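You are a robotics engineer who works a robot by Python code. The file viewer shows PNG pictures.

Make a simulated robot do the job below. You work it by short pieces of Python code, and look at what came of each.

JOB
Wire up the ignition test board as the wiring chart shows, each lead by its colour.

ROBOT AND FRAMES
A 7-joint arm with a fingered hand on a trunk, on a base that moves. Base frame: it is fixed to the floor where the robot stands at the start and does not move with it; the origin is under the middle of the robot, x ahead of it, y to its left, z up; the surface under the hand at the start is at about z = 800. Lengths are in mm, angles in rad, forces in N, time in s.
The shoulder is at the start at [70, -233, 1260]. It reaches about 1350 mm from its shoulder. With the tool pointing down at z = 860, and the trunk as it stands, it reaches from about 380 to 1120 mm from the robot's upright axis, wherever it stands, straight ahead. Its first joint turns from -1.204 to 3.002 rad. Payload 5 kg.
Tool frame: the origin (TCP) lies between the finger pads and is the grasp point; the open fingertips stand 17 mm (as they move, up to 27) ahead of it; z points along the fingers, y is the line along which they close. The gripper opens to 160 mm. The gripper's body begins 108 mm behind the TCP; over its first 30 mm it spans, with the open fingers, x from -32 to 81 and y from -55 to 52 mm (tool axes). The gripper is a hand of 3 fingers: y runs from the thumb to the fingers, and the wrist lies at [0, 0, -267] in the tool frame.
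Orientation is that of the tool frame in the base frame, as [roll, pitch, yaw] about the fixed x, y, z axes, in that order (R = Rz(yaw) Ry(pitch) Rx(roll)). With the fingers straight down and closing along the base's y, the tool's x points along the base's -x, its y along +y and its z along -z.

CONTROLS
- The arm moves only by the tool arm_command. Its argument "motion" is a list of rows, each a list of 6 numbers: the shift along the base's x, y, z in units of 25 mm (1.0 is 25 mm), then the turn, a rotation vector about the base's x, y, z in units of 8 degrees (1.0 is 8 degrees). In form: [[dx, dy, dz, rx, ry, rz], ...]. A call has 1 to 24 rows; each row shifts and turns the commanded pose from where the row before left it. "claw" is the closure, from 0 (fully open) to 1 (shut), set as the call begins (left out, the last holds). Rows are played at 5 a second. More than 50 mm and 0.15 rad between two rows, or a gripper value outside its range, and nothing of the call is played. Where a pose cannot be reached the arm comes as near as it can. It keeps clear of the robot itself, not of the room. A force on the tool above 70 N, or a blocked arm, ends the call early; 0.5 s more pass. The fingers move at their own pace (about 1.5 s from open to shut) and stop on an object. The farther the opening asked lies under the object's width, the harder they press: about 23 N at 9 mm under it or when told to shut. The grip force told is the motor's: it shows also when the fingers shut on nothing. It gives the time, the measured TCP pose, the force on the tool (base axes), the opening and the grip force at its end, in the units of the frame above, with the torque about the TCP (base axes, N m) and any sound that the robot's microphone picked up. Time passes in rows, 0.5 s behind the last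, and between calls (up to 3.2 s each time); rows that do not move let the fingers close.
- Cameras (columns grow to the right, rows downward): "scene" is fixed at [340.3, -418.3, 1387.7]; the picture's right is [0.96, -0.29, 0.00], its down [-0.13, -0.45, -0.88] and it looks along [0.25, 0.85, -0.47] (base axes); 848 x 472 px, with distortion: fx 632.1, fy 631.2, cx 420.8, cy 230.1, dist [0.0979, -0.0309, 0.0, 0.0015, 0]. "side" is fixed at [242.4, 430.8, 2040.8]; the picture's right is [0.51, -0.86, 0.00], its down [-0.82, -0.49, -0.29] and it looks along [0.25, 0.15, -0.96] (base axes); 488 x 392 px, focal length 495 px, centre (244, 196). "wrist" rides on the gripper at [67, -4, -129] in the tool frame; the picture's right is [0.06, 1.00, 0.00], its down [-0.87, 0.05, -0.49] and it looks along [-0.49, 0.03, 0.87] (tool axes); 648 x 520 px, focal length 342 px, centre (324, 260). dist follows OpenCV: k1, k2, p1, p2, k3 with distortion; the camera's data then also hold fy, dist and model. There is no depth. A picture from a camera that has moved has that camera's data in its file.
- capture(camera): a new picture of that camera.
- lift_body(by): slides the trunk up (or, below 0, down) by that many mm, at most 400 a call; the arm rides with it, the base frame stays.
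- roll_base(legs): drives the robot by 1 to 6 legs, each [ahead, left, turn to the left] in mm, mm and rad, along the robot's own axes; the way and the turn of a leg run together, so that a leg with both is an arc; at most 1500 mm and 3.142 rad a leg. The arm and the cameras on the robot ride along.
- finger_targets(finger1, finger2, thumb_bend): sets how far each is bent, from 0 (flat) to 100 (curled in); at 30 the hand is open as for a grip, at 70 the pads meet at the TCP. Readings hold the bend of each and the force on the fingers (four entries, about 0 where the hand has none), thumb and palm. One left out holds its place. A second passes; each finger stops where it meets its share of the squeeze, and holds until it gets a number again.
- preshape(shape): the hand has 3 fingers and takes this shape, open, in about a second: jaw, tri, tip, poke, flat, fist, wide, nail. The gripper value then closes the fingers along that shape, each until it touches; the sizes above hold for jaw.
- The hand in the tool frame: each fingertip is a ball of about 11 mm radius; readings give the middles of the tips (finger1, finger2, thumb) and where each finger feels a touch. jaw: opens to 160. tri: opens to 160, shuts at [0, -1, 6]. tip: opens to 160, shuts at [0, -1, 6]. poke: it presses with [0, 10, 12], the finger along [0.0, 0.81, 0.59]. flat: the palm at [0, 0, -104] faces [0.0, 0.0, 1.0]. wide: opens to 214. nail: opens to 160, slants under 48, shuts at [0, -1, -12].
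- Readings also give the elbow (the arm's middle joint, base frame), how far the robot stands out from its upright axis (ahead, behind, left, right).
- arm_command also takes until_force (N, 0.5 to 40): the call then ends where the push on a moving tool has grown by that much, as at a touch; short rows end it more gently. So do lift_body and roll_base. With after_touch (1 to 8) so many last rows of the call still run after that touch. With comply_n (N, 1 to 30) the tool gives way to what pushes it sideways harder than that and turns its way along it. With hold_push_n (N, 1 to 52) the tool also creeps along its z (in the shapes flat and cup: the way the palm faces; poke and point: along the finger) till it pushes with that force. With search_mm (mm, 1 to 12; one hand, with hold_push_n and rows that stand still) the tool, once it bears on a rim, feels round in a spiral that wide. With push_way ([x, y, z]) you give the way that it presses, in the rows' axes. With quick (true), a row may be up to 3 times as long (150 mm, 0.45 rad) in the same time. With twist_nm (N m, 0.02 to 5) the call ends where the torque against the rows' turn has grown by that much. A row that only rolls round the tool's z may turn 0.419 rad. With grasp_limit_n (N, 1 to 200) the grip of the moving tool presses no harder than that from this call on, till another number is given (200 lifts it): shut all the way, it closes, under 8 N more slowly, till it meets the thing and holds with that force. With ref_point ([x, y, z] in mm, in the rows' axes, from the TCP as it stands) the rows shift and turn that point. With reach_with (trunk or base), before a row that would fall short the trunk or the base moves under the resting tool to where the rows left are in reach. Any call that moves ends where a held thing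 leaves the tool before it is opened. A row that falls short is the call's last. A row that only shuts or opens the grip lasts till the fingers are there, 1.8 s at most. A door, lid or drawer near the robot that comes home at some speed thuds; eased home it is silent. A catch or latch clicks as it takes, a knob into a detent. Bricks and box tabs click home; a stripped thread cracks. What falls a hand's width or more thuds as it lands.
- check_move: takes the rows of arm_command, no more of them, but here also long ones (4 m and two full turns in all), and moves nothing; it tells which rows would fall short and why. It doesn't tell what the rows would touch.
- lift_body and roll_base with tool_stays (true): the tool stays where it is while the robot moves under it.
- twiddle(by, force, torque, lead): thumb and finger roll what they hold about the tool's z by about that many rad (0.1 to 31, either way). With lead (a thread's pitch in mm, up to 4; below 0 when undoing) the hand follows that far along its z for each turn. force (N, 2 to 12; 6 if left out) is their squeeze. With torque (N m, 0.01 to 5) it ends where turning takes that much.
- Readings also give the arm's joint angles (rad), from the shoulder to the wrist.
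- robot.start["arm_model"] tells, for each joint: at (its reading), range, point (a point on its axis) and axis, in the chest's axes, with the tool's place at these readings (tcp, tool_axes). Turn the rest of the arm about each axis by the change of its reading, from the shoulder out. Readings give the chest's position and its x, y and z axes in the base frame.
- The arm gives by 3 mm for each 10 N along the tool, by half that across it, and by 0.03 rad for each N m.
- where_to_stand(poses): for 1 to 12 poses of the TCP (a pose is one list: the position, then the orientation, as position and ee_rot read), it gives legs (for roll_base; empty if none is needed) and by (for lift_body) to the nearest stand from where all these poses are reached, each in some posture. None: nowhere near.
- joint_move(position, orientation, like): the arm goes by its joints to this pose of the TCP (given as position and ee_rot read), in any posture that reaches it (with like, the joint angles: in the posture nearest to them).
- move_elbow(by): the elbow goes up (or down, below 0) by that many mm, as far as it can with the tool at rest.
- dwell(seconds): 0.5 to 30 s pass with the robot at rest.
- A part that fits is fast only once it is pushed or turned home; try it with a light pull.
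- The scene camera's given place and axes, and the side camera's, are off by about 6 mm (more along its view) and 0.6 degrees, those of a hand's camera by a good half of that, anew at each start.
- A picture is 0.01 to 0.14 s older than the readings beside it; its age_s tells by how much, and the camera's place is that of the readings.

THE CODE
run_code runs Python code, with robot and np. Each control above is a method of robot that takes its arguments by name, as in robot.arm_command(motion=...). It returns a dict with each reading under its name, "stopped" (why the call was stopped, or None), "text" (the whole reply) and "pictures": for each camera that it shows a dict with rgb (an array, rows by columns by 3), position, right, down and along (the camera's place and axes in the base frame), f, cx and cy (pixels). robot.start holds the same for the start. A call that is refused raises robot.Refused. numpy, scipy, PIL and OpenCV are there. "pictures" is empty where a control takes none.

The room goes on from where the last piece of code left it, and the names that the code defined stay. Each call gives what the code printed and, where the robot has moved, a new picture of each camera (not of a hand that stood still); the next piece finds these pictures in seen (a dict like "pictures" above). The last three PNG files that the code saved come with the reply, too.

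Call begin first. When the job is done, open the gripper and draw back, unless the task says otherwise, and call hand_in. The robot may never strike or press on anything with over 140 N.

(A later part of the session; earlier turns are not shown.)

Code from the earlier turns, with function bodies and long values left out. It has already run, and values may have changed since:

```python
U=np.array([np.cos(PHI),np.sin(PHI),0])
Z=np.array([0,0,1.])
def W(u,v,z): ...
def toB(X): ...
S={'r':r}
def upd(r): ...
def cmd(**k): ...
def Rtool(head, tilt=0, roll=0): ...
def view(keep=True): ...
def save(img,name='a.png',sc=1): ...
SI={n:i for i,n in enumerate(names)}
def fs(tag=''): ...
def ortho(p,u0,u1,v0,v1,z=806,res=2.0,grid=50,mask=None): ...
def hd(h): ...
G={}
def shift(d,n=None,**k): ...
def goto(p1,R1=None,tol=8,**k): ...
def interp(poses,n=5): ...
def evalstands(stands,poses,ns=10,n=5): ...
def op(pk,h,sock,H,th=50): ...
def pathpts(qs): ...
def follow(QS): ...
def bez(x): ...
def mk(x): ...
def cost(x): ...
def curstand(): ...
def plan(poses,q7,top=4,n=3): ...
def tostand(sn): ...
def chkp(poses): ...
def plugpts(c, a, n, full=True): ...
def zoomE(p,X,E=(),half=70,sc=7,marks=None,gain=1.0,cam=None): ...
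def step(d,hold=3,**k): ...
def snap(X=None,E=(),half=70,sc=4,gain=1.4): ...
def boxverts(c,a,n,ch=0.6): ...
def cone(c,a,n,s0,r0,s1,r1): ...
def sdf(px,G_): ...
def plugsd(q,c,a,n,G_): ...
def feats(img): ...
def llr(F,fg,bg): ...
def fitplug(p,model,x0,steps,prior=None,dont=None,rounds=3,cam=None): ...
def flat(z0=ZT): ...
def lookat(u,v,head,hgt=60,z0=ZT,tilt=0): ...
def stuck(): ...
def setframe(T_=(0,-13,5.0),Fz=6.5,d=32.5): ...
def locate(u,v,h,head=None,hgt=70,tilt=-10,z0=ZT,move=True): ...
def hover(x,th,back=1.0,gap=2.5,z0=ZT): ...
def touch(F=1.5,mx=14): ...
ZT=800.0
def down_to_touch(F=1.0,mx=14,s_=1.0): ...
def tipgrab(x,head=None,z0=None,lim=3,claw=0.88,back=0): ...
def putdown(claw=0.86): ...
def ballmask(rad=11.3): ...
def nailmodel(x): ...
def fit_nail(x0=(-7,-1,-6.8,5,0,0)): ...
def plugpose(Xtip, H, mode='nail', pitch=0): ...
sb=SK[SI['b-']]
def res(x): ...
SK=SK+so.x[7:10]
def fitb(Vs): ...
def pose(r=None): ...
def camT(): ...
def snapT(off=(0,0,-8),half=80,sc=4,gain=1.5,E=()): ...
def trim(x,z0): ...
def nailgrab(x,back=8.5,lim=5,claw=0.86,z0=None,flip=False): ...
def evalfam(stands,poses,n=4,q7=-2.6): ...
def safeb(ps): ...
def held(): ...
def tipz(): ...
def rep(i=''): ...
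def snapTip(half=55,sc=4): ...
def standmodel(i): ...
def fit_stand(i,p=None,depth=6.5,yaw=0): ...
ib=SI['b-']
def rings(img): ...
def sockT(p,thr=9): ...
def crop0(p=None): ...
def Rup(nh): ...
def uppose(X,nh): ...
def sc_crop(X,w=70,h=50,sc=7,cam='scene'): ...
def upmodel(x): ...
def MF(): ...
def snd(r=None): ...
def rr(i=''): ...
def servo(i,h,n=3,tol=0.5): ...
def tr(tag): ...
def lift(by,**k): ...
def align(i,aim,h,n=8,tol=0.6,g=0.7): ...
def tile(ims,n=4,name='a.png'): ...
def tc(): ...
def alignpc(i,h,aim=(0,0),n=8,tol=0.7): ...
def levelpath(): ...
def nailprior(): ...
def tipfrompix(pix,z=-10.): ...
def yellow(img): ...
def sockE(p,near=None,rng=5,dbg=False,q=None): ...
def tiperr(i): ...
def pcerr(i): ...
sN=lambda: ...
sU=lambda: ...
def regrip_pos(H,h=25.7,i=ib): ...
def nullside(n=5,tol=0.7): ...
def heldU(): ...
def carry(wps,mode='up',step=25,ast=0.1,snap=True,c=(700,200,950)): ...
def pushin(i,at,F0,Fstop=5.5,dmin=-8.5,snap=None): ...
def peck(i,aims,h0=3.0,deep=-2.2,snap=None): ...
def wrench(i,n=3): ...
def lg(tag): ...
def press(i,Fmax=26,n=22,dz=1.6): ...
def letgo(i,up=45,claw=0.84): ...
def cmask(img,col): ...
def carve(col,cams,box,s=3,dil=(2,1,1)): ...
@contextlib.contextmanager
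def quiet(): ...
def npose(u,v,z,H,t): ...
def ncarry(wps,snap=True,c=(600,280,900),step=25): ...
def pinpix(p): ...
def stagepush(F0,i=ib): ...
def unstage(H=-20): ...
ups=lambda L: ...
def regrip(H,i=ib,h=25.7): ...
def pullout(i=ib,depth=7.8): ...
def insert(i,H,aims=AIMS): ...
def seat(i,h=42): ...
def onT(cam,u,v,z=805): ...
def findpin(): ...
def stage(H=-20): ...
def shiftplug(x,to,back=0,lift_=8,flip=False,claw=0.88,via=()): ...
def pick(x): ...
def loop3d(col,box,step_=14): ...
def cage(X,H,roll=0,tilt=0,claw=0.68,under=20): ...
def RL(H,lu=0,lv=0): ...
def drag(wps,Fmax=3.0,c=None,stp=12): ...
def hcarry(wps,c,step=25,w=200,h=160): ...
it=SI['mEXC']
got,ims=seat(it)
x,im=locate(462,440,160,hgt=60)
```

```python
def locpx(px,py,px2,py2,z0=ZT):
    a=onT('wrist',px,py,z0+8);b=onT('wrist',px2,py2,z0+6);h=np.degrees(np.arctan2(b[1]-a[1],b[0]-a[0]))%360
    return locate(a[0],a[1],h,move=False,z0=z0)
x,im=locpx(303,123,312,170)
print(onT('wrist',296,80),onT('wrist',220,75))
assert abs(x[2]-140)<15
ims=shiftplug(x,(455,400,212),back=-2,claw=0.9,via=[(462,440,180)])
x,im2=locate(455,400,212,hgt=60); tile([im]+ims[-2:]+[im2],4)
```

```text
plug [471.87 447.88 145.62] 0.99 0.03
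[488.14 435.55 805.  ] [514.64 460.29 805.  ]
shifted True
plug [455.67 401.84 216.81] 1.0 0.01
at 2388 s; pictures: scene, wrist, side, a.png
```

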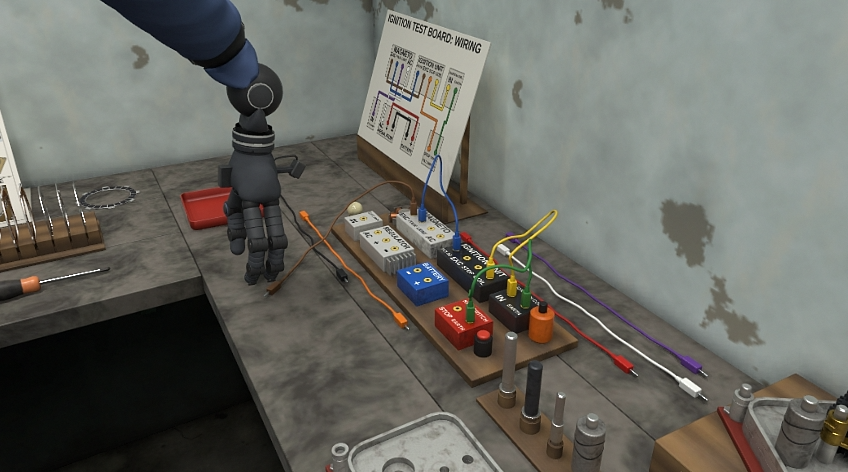

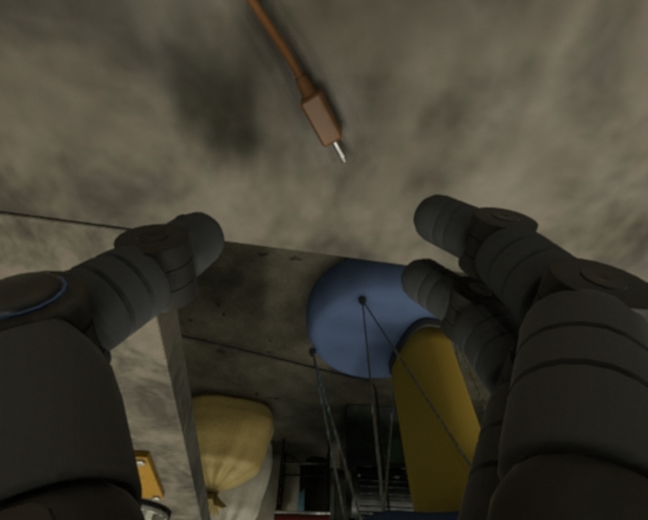

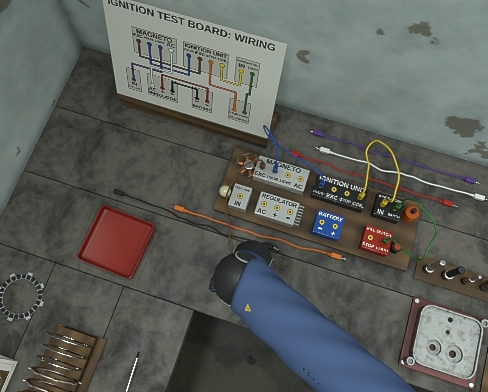

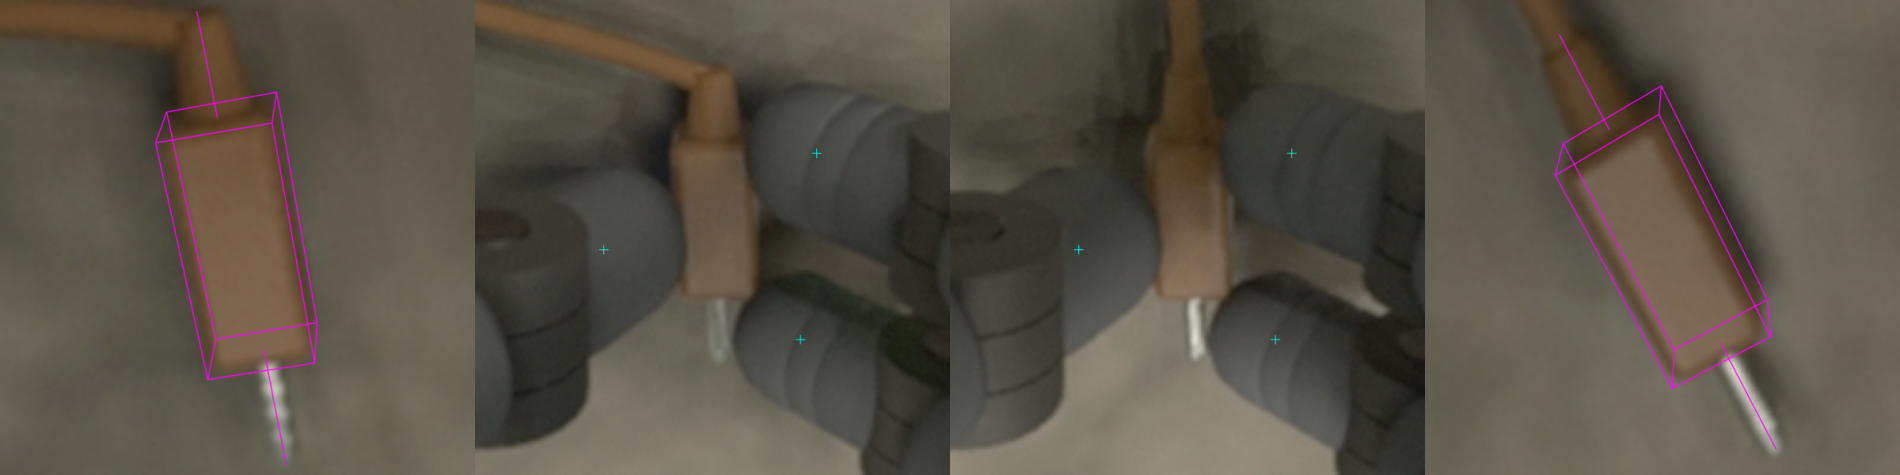

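```python
ims=pick(x)
im2=ncarry([(450,360,900,25,0),(470,310,950,10,30),(485,300,960,0,60),(510,295,940,0,90),(565,280,890,0,90),(631,260,859,0,90)],c=(620,350,900))
im2.append(findpin()); tile(im2+ims[-1:],4)
```

```text
in hand [-7.78 -1.06 -7.  ] [-34.15  -3.7   -7.43]
 [74.0, 73.0, 59.0] [[15.3, 11.5, -11.9], [-16.0, 13.4, -11.6], [0.1, -16.1, -13.0]] [1.0, 2.2, 0.1, 0.1, 3.7, 0.1] 6.7 5.6
pin [300.36 329.05] 23.75 pitch 9.8 [-34.63  -4.89 -11.43]
at 2418 s; pictures: scene, wrist, side, a.png
```

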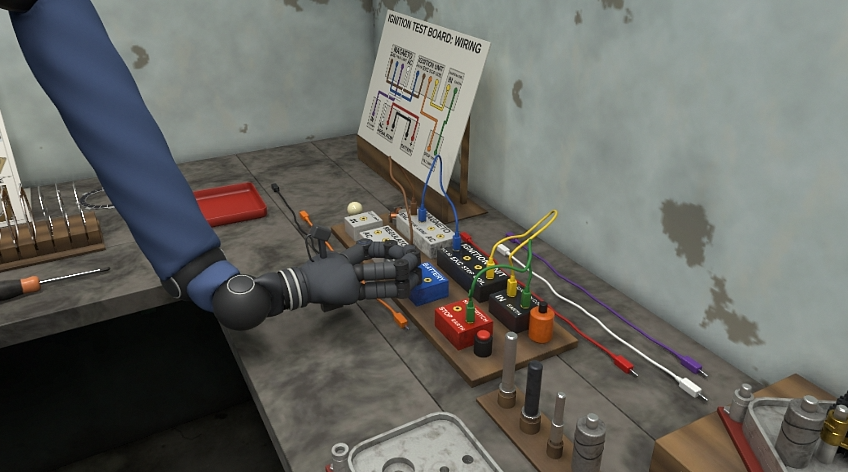

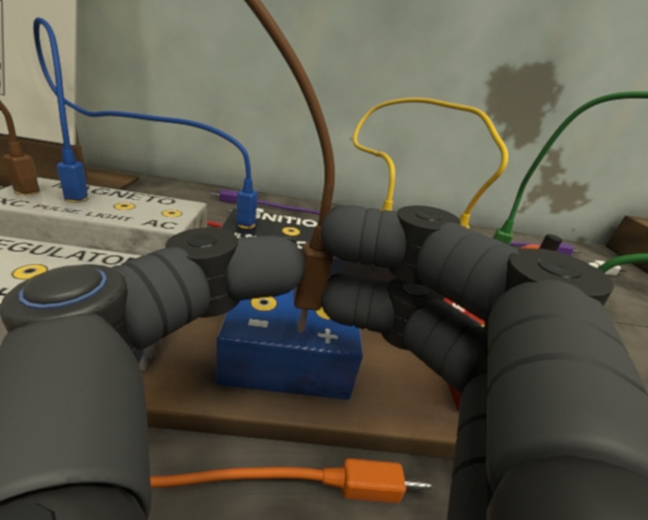

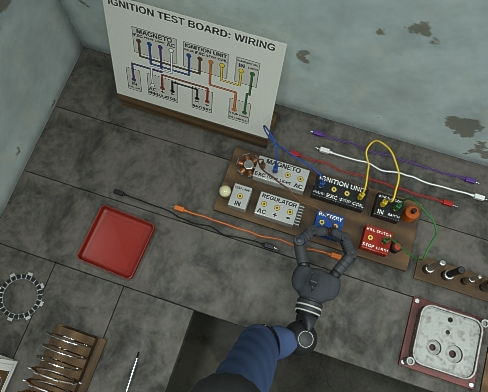

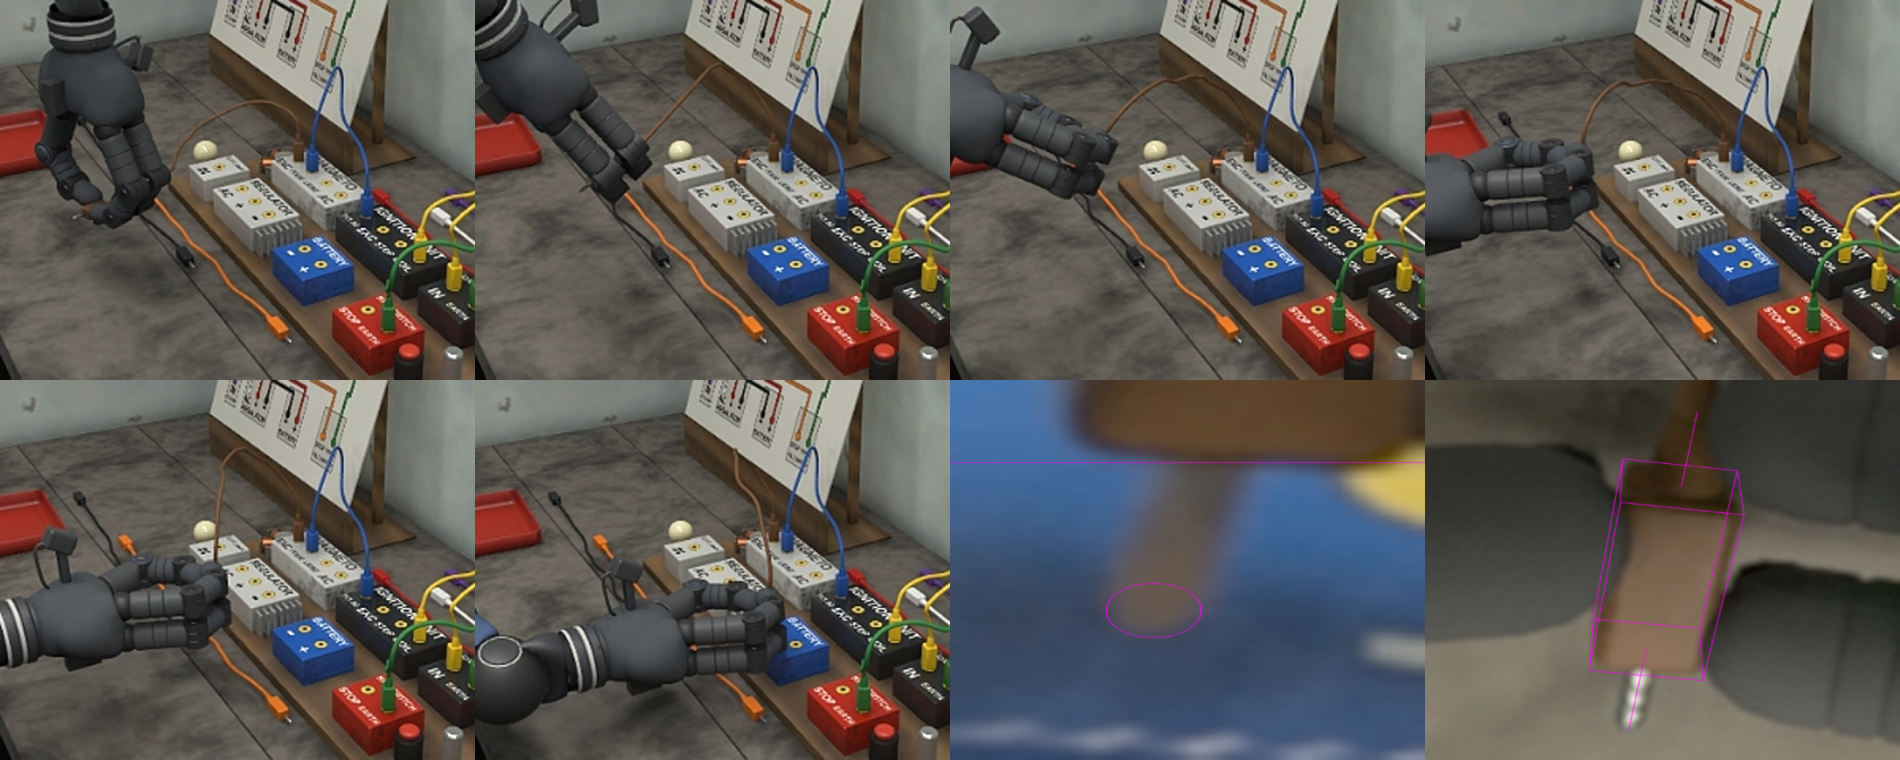

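```python
def unstage(H=-20):
    step(U*0.5+Z*1.5,2)
    cmd(motion=[[0]*6]*6,claw=0.84)
    step(-U*12+Z*2,0); shift(-U*45+Z*10,n=3); im0=sc_crop(sb+Z*15,60,50,7); shift(-U*10+Z*60,n=3)
    with quiet():
        goto(W(560,270,1000),Rtool(0,45),step=30); goto(W(590,255,1030),Rtool(H,0),step=30)
        upd(robot.preshape(shape='tip')); cmd(motion=[[0]*6]*4,claw=0.6)
        goto(sb+Z*150-hd(H)*5,Rtool(H,0))
    return im0
def yawview(i=ib):
    b=toB(SK[i]);im=ortho(view(False),b[0]-27,b[0]+27,b[1]-27,b[1]+27,z=847.4+7.5+24,res=9,grid=0)
    return np.uint8(255*(im/255)**0.7)
ims=stage(-100); tile(ims[:3]+[yawview()],4)
```

```text
aim (0, 0) at [-0.2 -0.3  3. ]: [ 2.1 -0.2  0.9] F-0.2 [-0.2 -0.   1.7] F-0.2 [0.2 0.4 0.4] F-0.3 [ 0.5  0.8 -0.8] F-0.7 [-0.3  0.8 -1.7] F-0.1 [-0.4  0.4 -2.7] F0.3
True [-0.43  0.39]
[-0.6  0.4 -2.7] F[-0.1 -0.2  0. ] 
[-0.8  0.7 -5.3] F[ 1.1 -0.1  1.6] 
[-1.8  0.1 -5.1] F[1.7 1.1 2.6] 
[-1.   0.8 -8.2] F[ 0.1 -0.2  2.8] 
[-2.3  0.8 -8.7] F[1.1 0.3 2.6] 
[-2.6  0.7 -8.7] F[1.5 0.5 4.3] 
[-2.9  0.7 -9. ] F[0.1 0.8 6.2]
at 2453 s; pictures: scene, wrist, side, a.png
```

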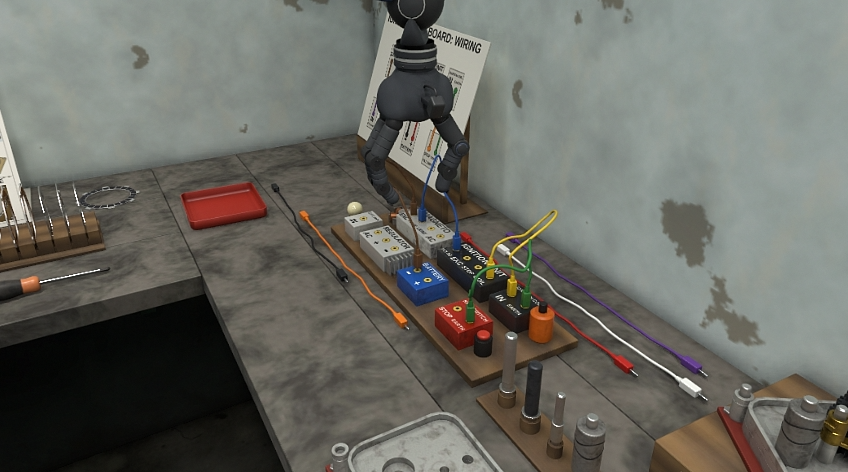

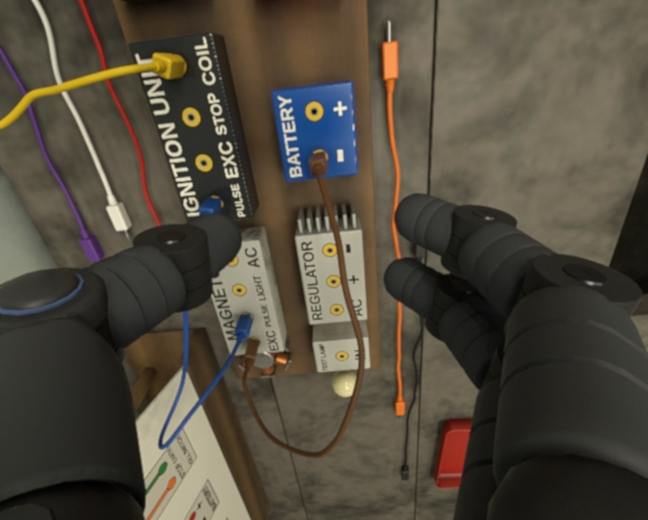

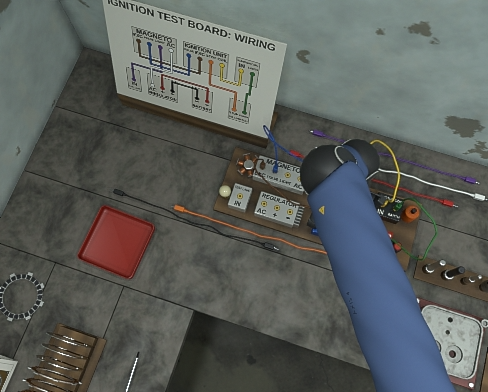

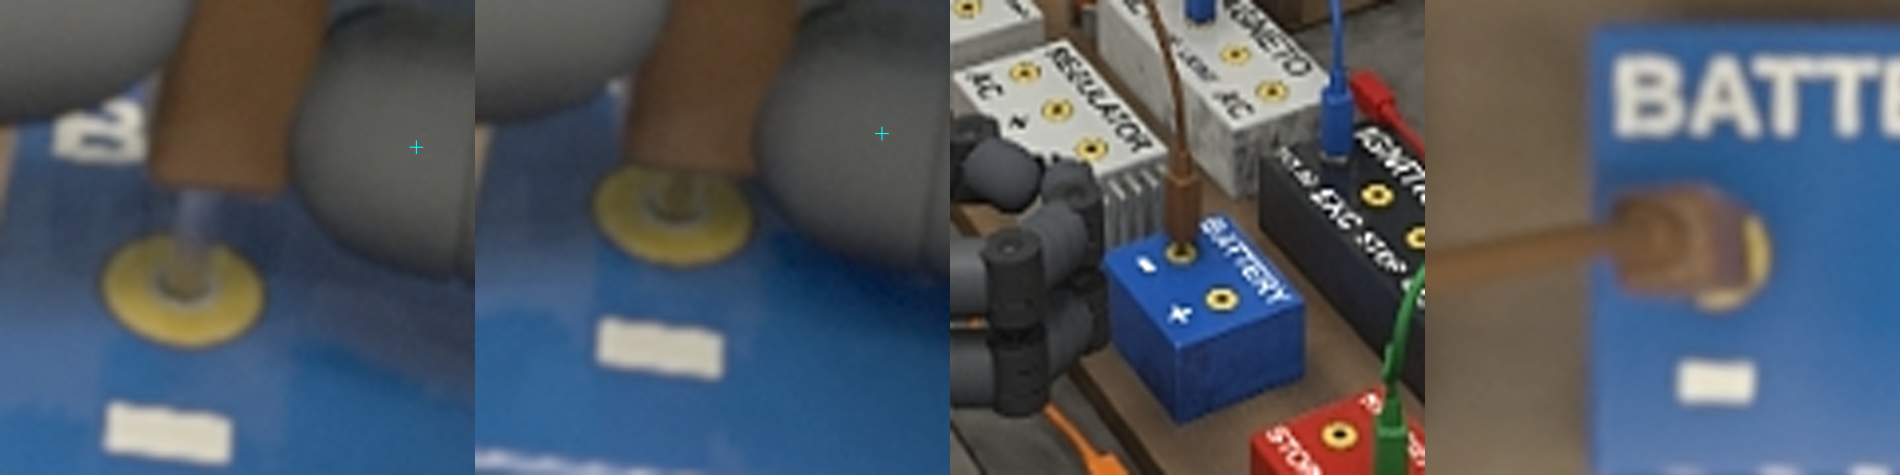

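```python
goto(W(645,260,1020),Rtool(-20,0)); goto(W(650,262,1000),Rtool(67,0))
ims=regrip(67); ims+=pullout()
it=SI['iEXC']
ims+=carry([(664,275,895,66),(715,265,897,62),(750,268,885,60)],c=(720,350,920),step=18); print(MF())
tile(ims,4)
```

```text
pinch [69.0, 73.0, 69.0] [[15.9, 12.0, 5.8], [-15.4, 1.1, 4.2], [0.6, -13.4, 4.2]] [6.9, 0.0, 0.0, 0.0, 9.6, 0.0] 1.2 12.2
[-1.19  0.41  0.01] [[11.0, 4.8, 6.1], None, [4.2, -4.1, 4.8]]
side 1 [ 0.01 -0.31  0.16]
tip [ 7.4  -0.72 39.82]
['29.8 F-2.9 ', '31.7 F-0.0 ', '31.9 F0.3 ', '34.8 F0.3 ', '36.5 F-0.4 ', '37.2 F-0.4 ']
out [69.0, 73.0, 70.0] [[14.6, 11.7, 6.9], [-15.4, 3.0, 4.5], [0.1, -14.1, 6.1]] [5.1, 0.0, 0.0, 0.1, 5.1, 0.0] 0.0 5.3
[-0.56  0.23 -0.2 ]
at 2481 s; pictures: scene, wrist, side, a.png
```

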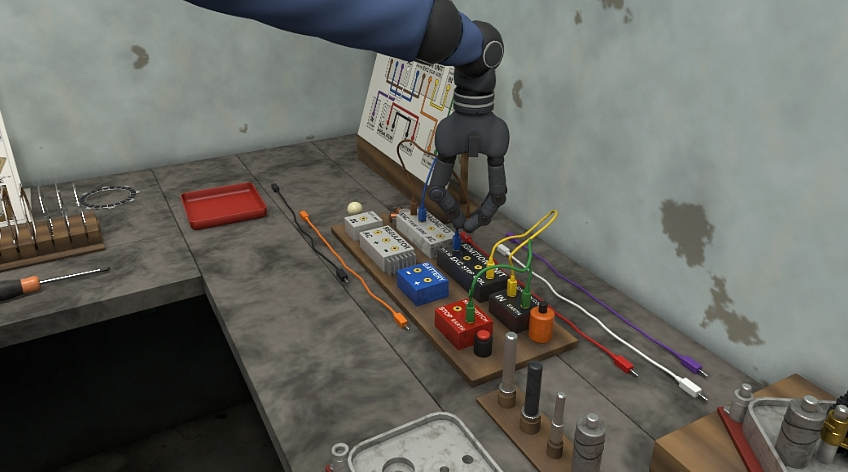

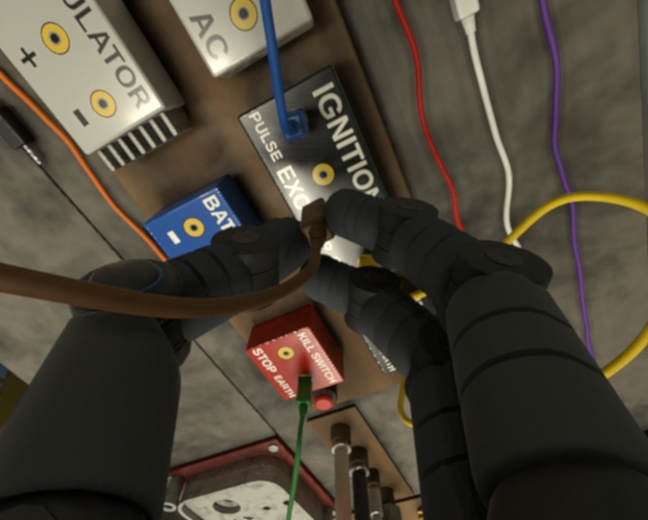

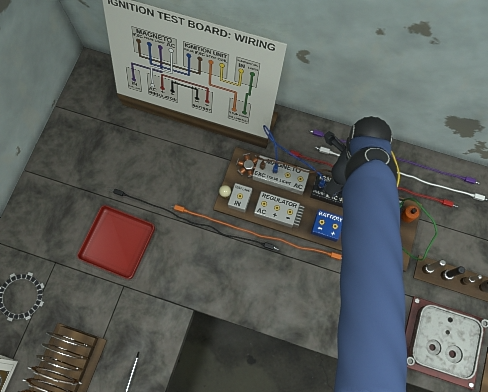

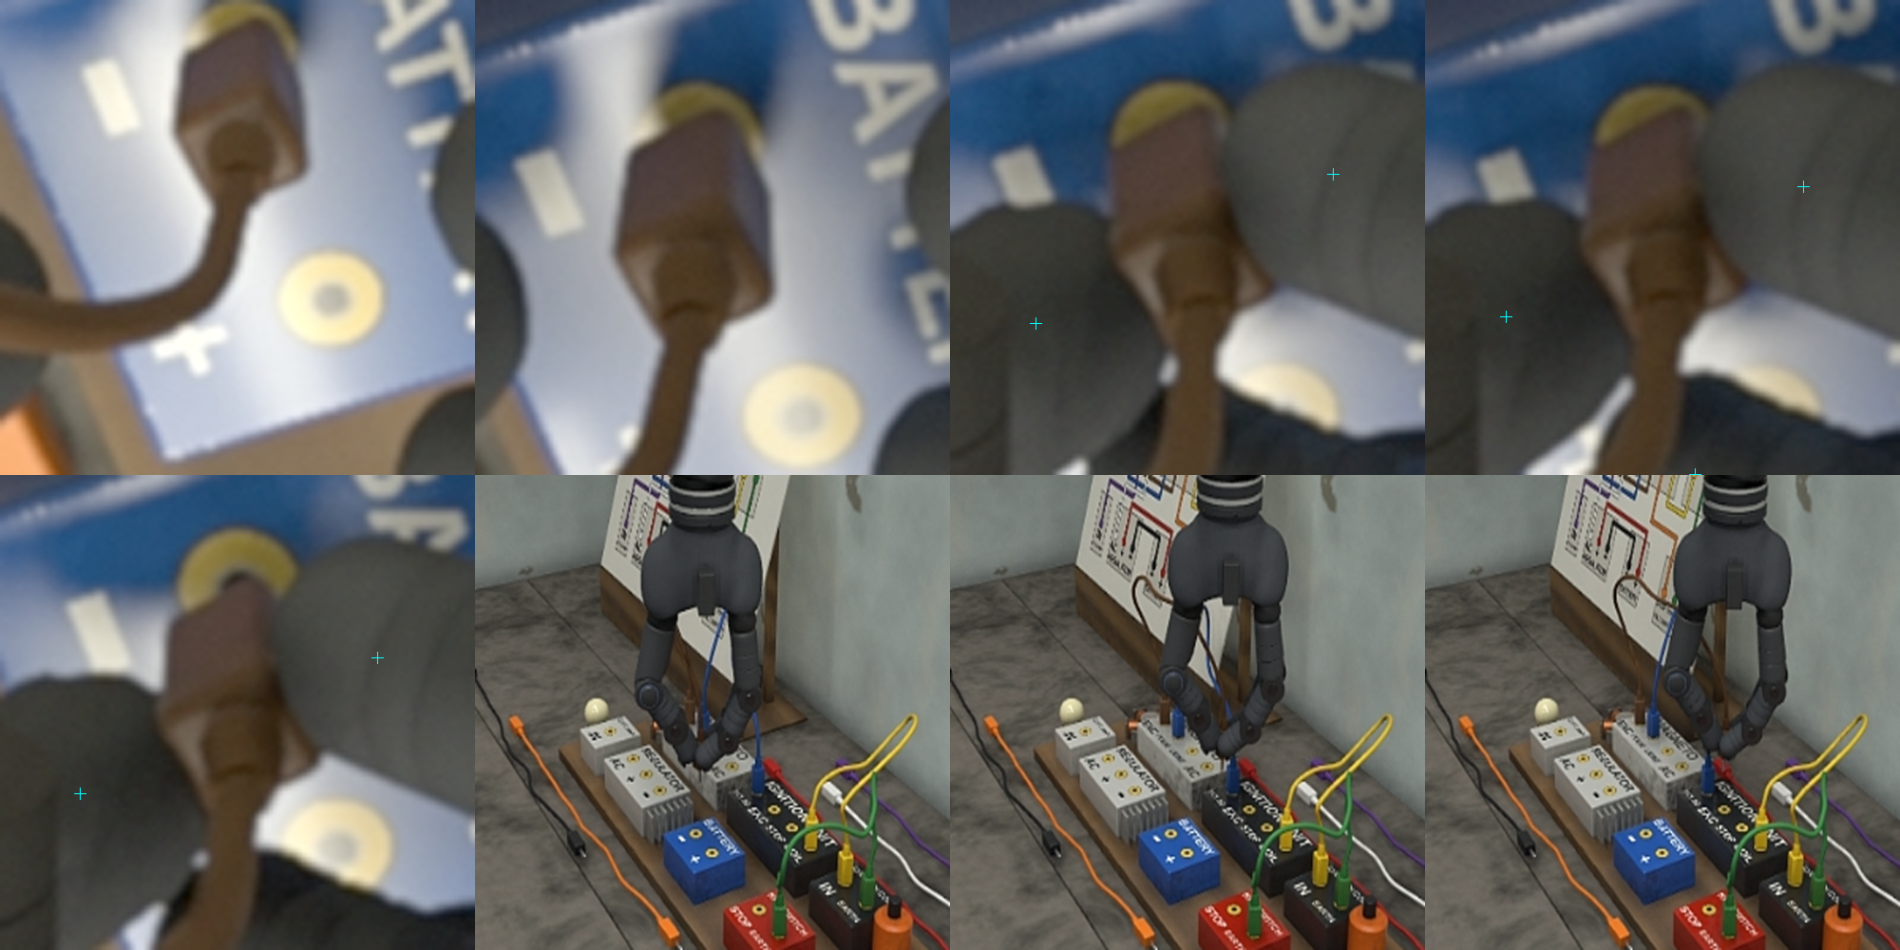

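```python
fs(); ok,ims=insert(it,60); fs(); tile(ims,4)
```

```text
[69.0, 73.0, 70.0] [[14.6, 11.7, 6.9], [-15.4, 3.0, 4.5], [0.1, -14.1, 6.1]] [5.2, 0.1, 0.0, 0.0, 5.1, 0.1] 0.0 5.0
aim (0, 0) at [-0.2 -0.2  2.3]: [-0.5 -1.2  1.9] F0.1 [ 0.6 -0.1  0.6] F-0.2 [ 1.2  2.7 -0.1] F1.3 [ 0.9 -0.5  0. ] F2.4
aim (1.8, 0) at [ 2.  -0.6  2.2]: [ 2.2 -0.1  2.1] F-0.0 [ 2.  -0.6  1.1] F-0.3 [ 2.2 -0.  -0.4] F0.8 [ 2.7 -0.5 -0.2] F3.0
aim (-1.8, 0) at [-1.8 -0.6  3.8]: [-1.6  0.2  3. ] F-0.4 [-2.2  3.1  1.3] F-0.3 [-2.1  2.   0. ] F-0.2 [-1.4  1.6 -0.6] F0.3 [-1.3 -2.1 -1.3] F1.5 [-1.1  1.4 -2.7] F0.2
True [-1.07  1.37]
[-1.3  1.1 -2.7] F[ 0.6 -0.1 -0.3] 
[-0.4 -2.2 -3.3] F[ 0.1 -0.1  1.1] 
[-1.1  2.4 -5.2] F[0.2 0.  1.4] 
[-0.8  1.6 -4.9] F[0.2 0.1 2.3] 
[-0.8  1.  -5.3] F[ 0.8 -0.   3.1] 
[-1.3  1.  -6.6] F[0.7 0.  3.3] 
[-0.6  2.  -8.3] F[ 0.2 -0.4  2.6] 
[-0.5  2.  -8.3] F[ 0.1 -0.3  2.9] 
[ 0.5  2.1 -8.6] F[-2.  -1.5  6.6] 
 [69.0, 73.0, 69.0] [[14.6, 12.0, 5.0], [-13.9, 1.1, 4.1], [-0.6, -13.4, 4.4]] [9.5, 0.1, 0.0, 0.1, 12.9, 0.0] 0.5 11.9
at 2518 s; pictures: scene, wrist, side, a.png
```

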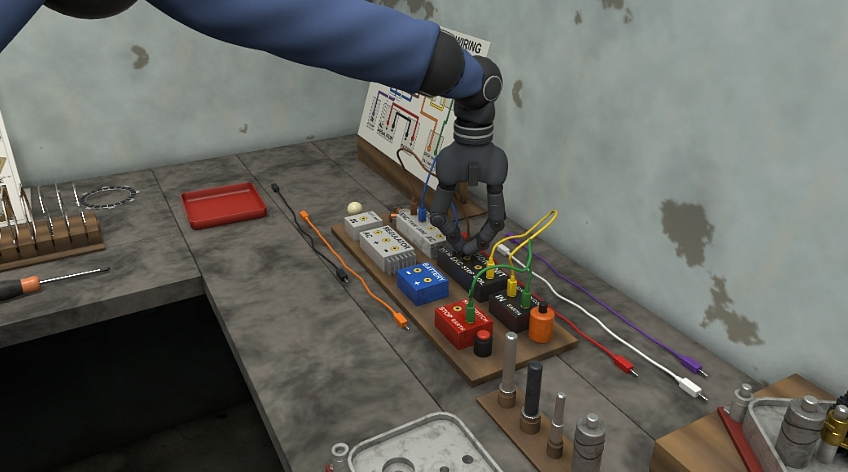

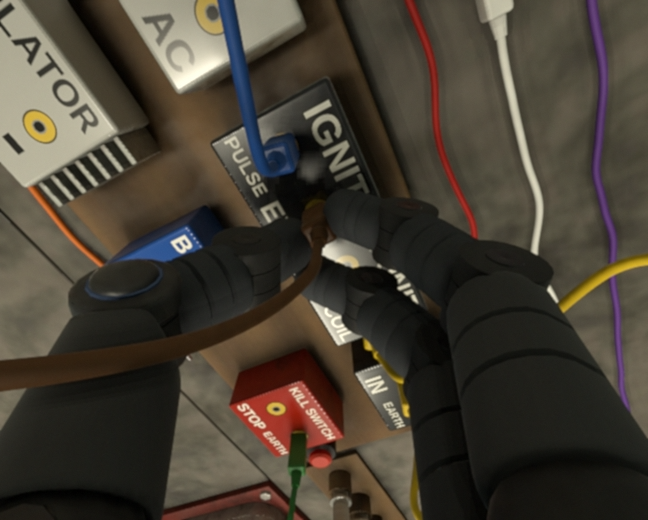

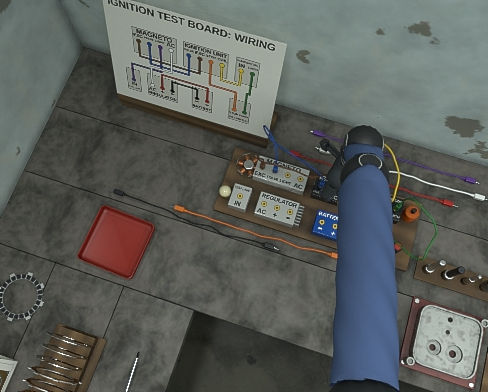

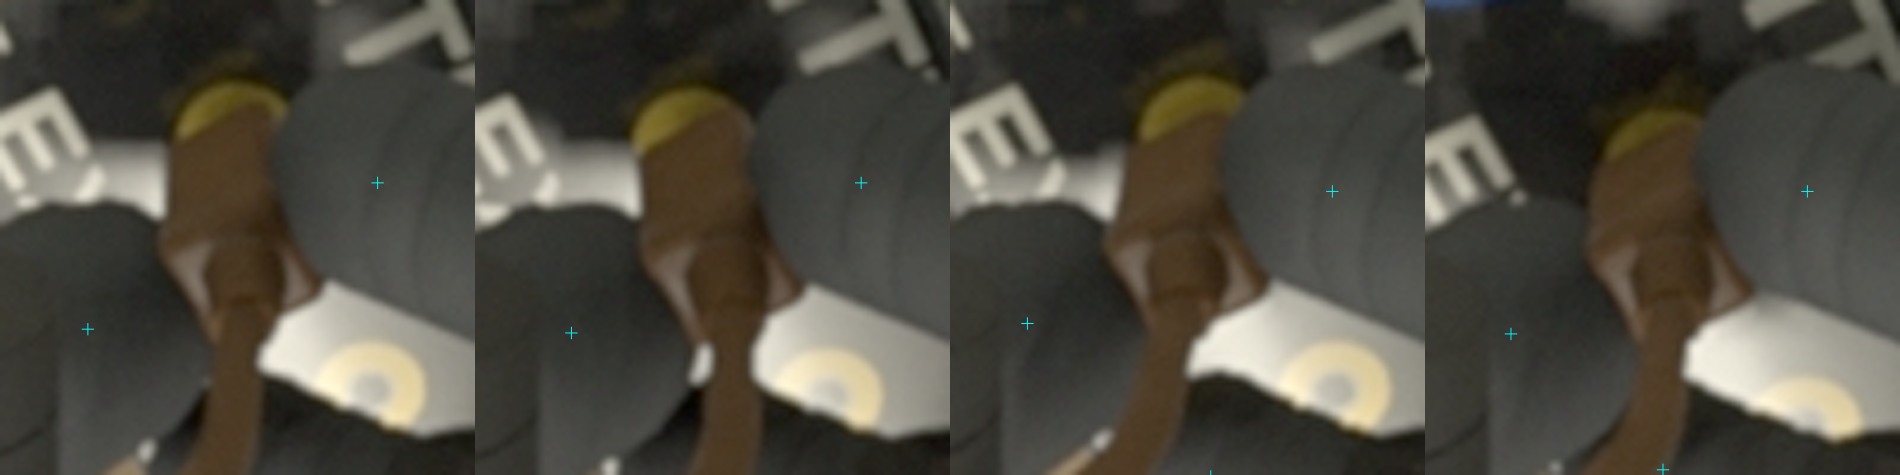

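```python
_sockE=sockE
def sockE(p,near=None,**k):
    if S.get('freeze') is not None: return S['freeze'],1,[]
    return _sockE(p,near,**k)
print(toB(S['e']),_sockE(view(False),it))
tp,tR=pose(); e=tp+tR@G['tip']-SK[it]-W(0.4,0.8,0); e[2]=0; S['freeze']=e; print(toB(e))
got,ims=seat(it); print(got)
if got: letgo(it,60)
S['freeze']=None
ims.append(sc_crop(SK[it]+Z*15,45,45,6)); tile(ims,4)
```

```text
[-0.09  0.53  0.  ] (array([-0.3,  2.5,  0. ]), 0.2627450233320564, [('proj', 0.07), ('sc_', 0.19), ('rows_to', 0.2), ('Rtool', 0.21), ('st', 0.05)])
[0.   1.82 0.  ]
shut [70.0, 72.0, 70.0] [[15.5, 9.5, 7.1], [-15.0, 3.5, 4.7], [0.1, -8.0, 5.2]] [5.4, 0.0, 0.0, 0.1, 7.0, 0.0] 0.1 10.2
0 [-0.2  0.4 42.5] [-0.1 -0.2  2. ] [ 11. -12.  15.] 5.9 7.6  []
1 [-1.6 -1.1 42.5] [ 0.3 -0.1  4.9] [-15. -16.   8.] 6.9 8.2  []
2 [ 0.3  0.2 41. ] [ 0.3 -0.2  6.6] [ 16. -31.  -2.] 7.3 8.8  []
3 [-1.5  0.1 39.5] [ 0.6 -0.3  7.9] [  2. -17. -15.] 8.0 9.1  []
4 [-1.5  0.8 39.4] [0.1 0.2 8.9] [-19. -15. -30.] 8.4 9.6  []
5 [-2.   0.9 38.2] [ 1.6 -0.2 10.5] [-13.   5.   6.] 9.9 10.0  []
6 [-2.5  1.  34.6] [1.  0.  7.5] [-2. -5. 11.] 9.0 9.5  ['heard: snap']
True
last [-3.   0.8 34.1] [ 0.9 -0.3  8.9] []
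off [-0.5 -0.1  0.1] []
at 2544 s; pictures: scene, wrist, side, a.png
```

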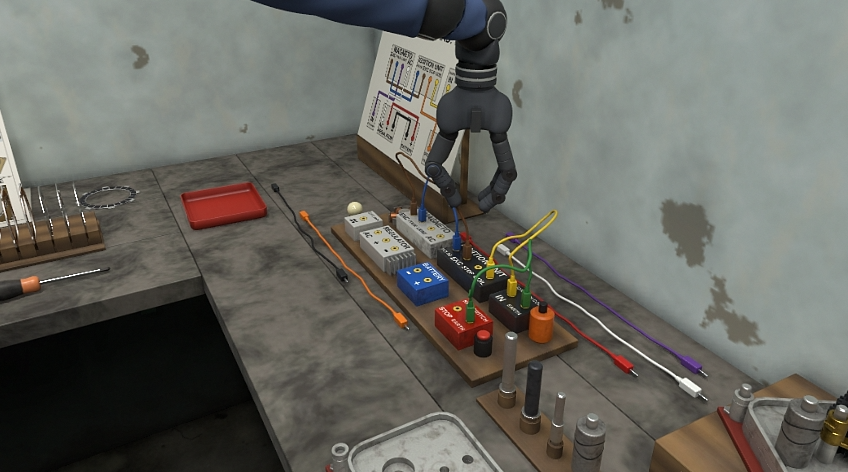

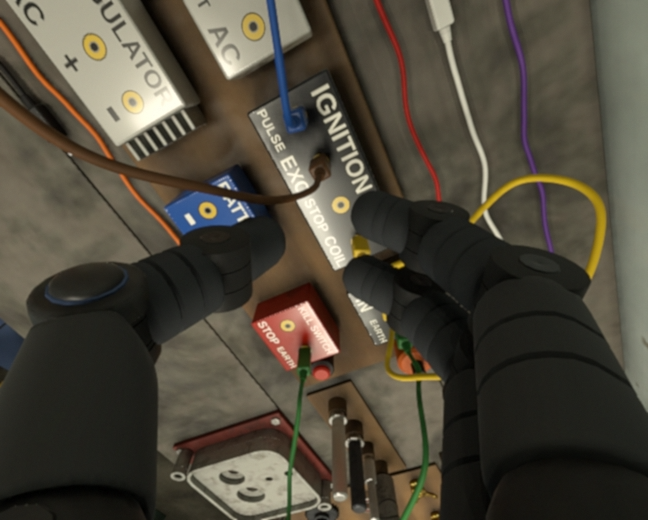

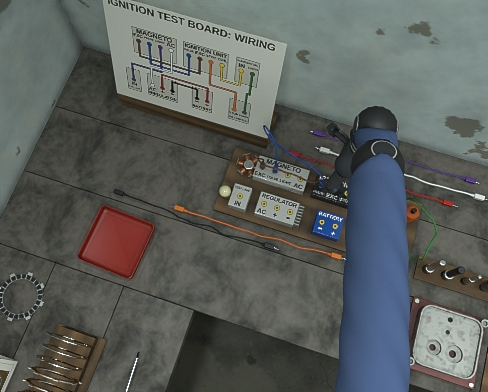

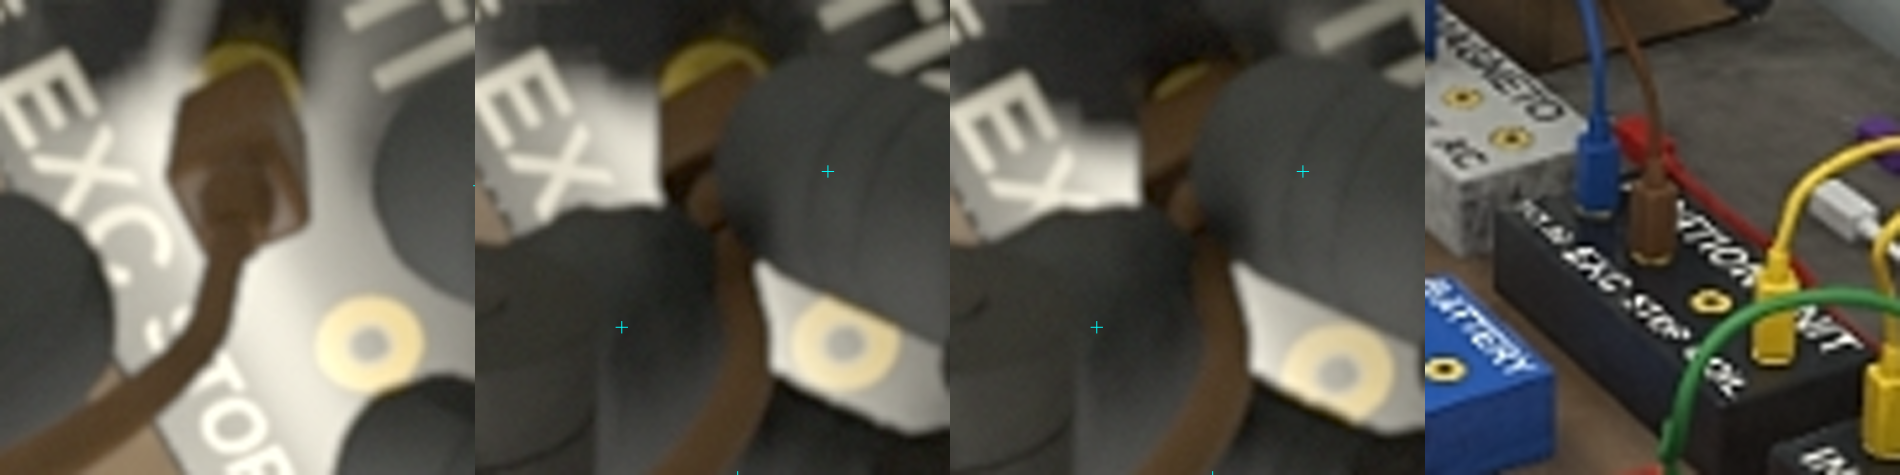

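```python
names=list(SI)
goto(W(720,255,1040),Rtool(50,0)); cmd(motion=[[0]*6]*3,claw=0.4)
goto(W(540,400,1040),Rtool(0,-5)); p=view(False)
save(ortho(p,500,800,150,680,z=805,res=3.4),'b.png')
x,im=locate(597,217,270,head=0,hgt=70); save(im,'c.png')
p=view(False); save(ortho(p,540,660,140,330,z=802,res=7,grid=20),'a.png')
print(onT('wrist',324,120))
```

```text
plug [598.77 215.64 269.83] 1.0 0.02
[765.17 289.04 805.  ]
at 2551 s; pictures: scene, wrist, side, b.png, c.png, a.png
```

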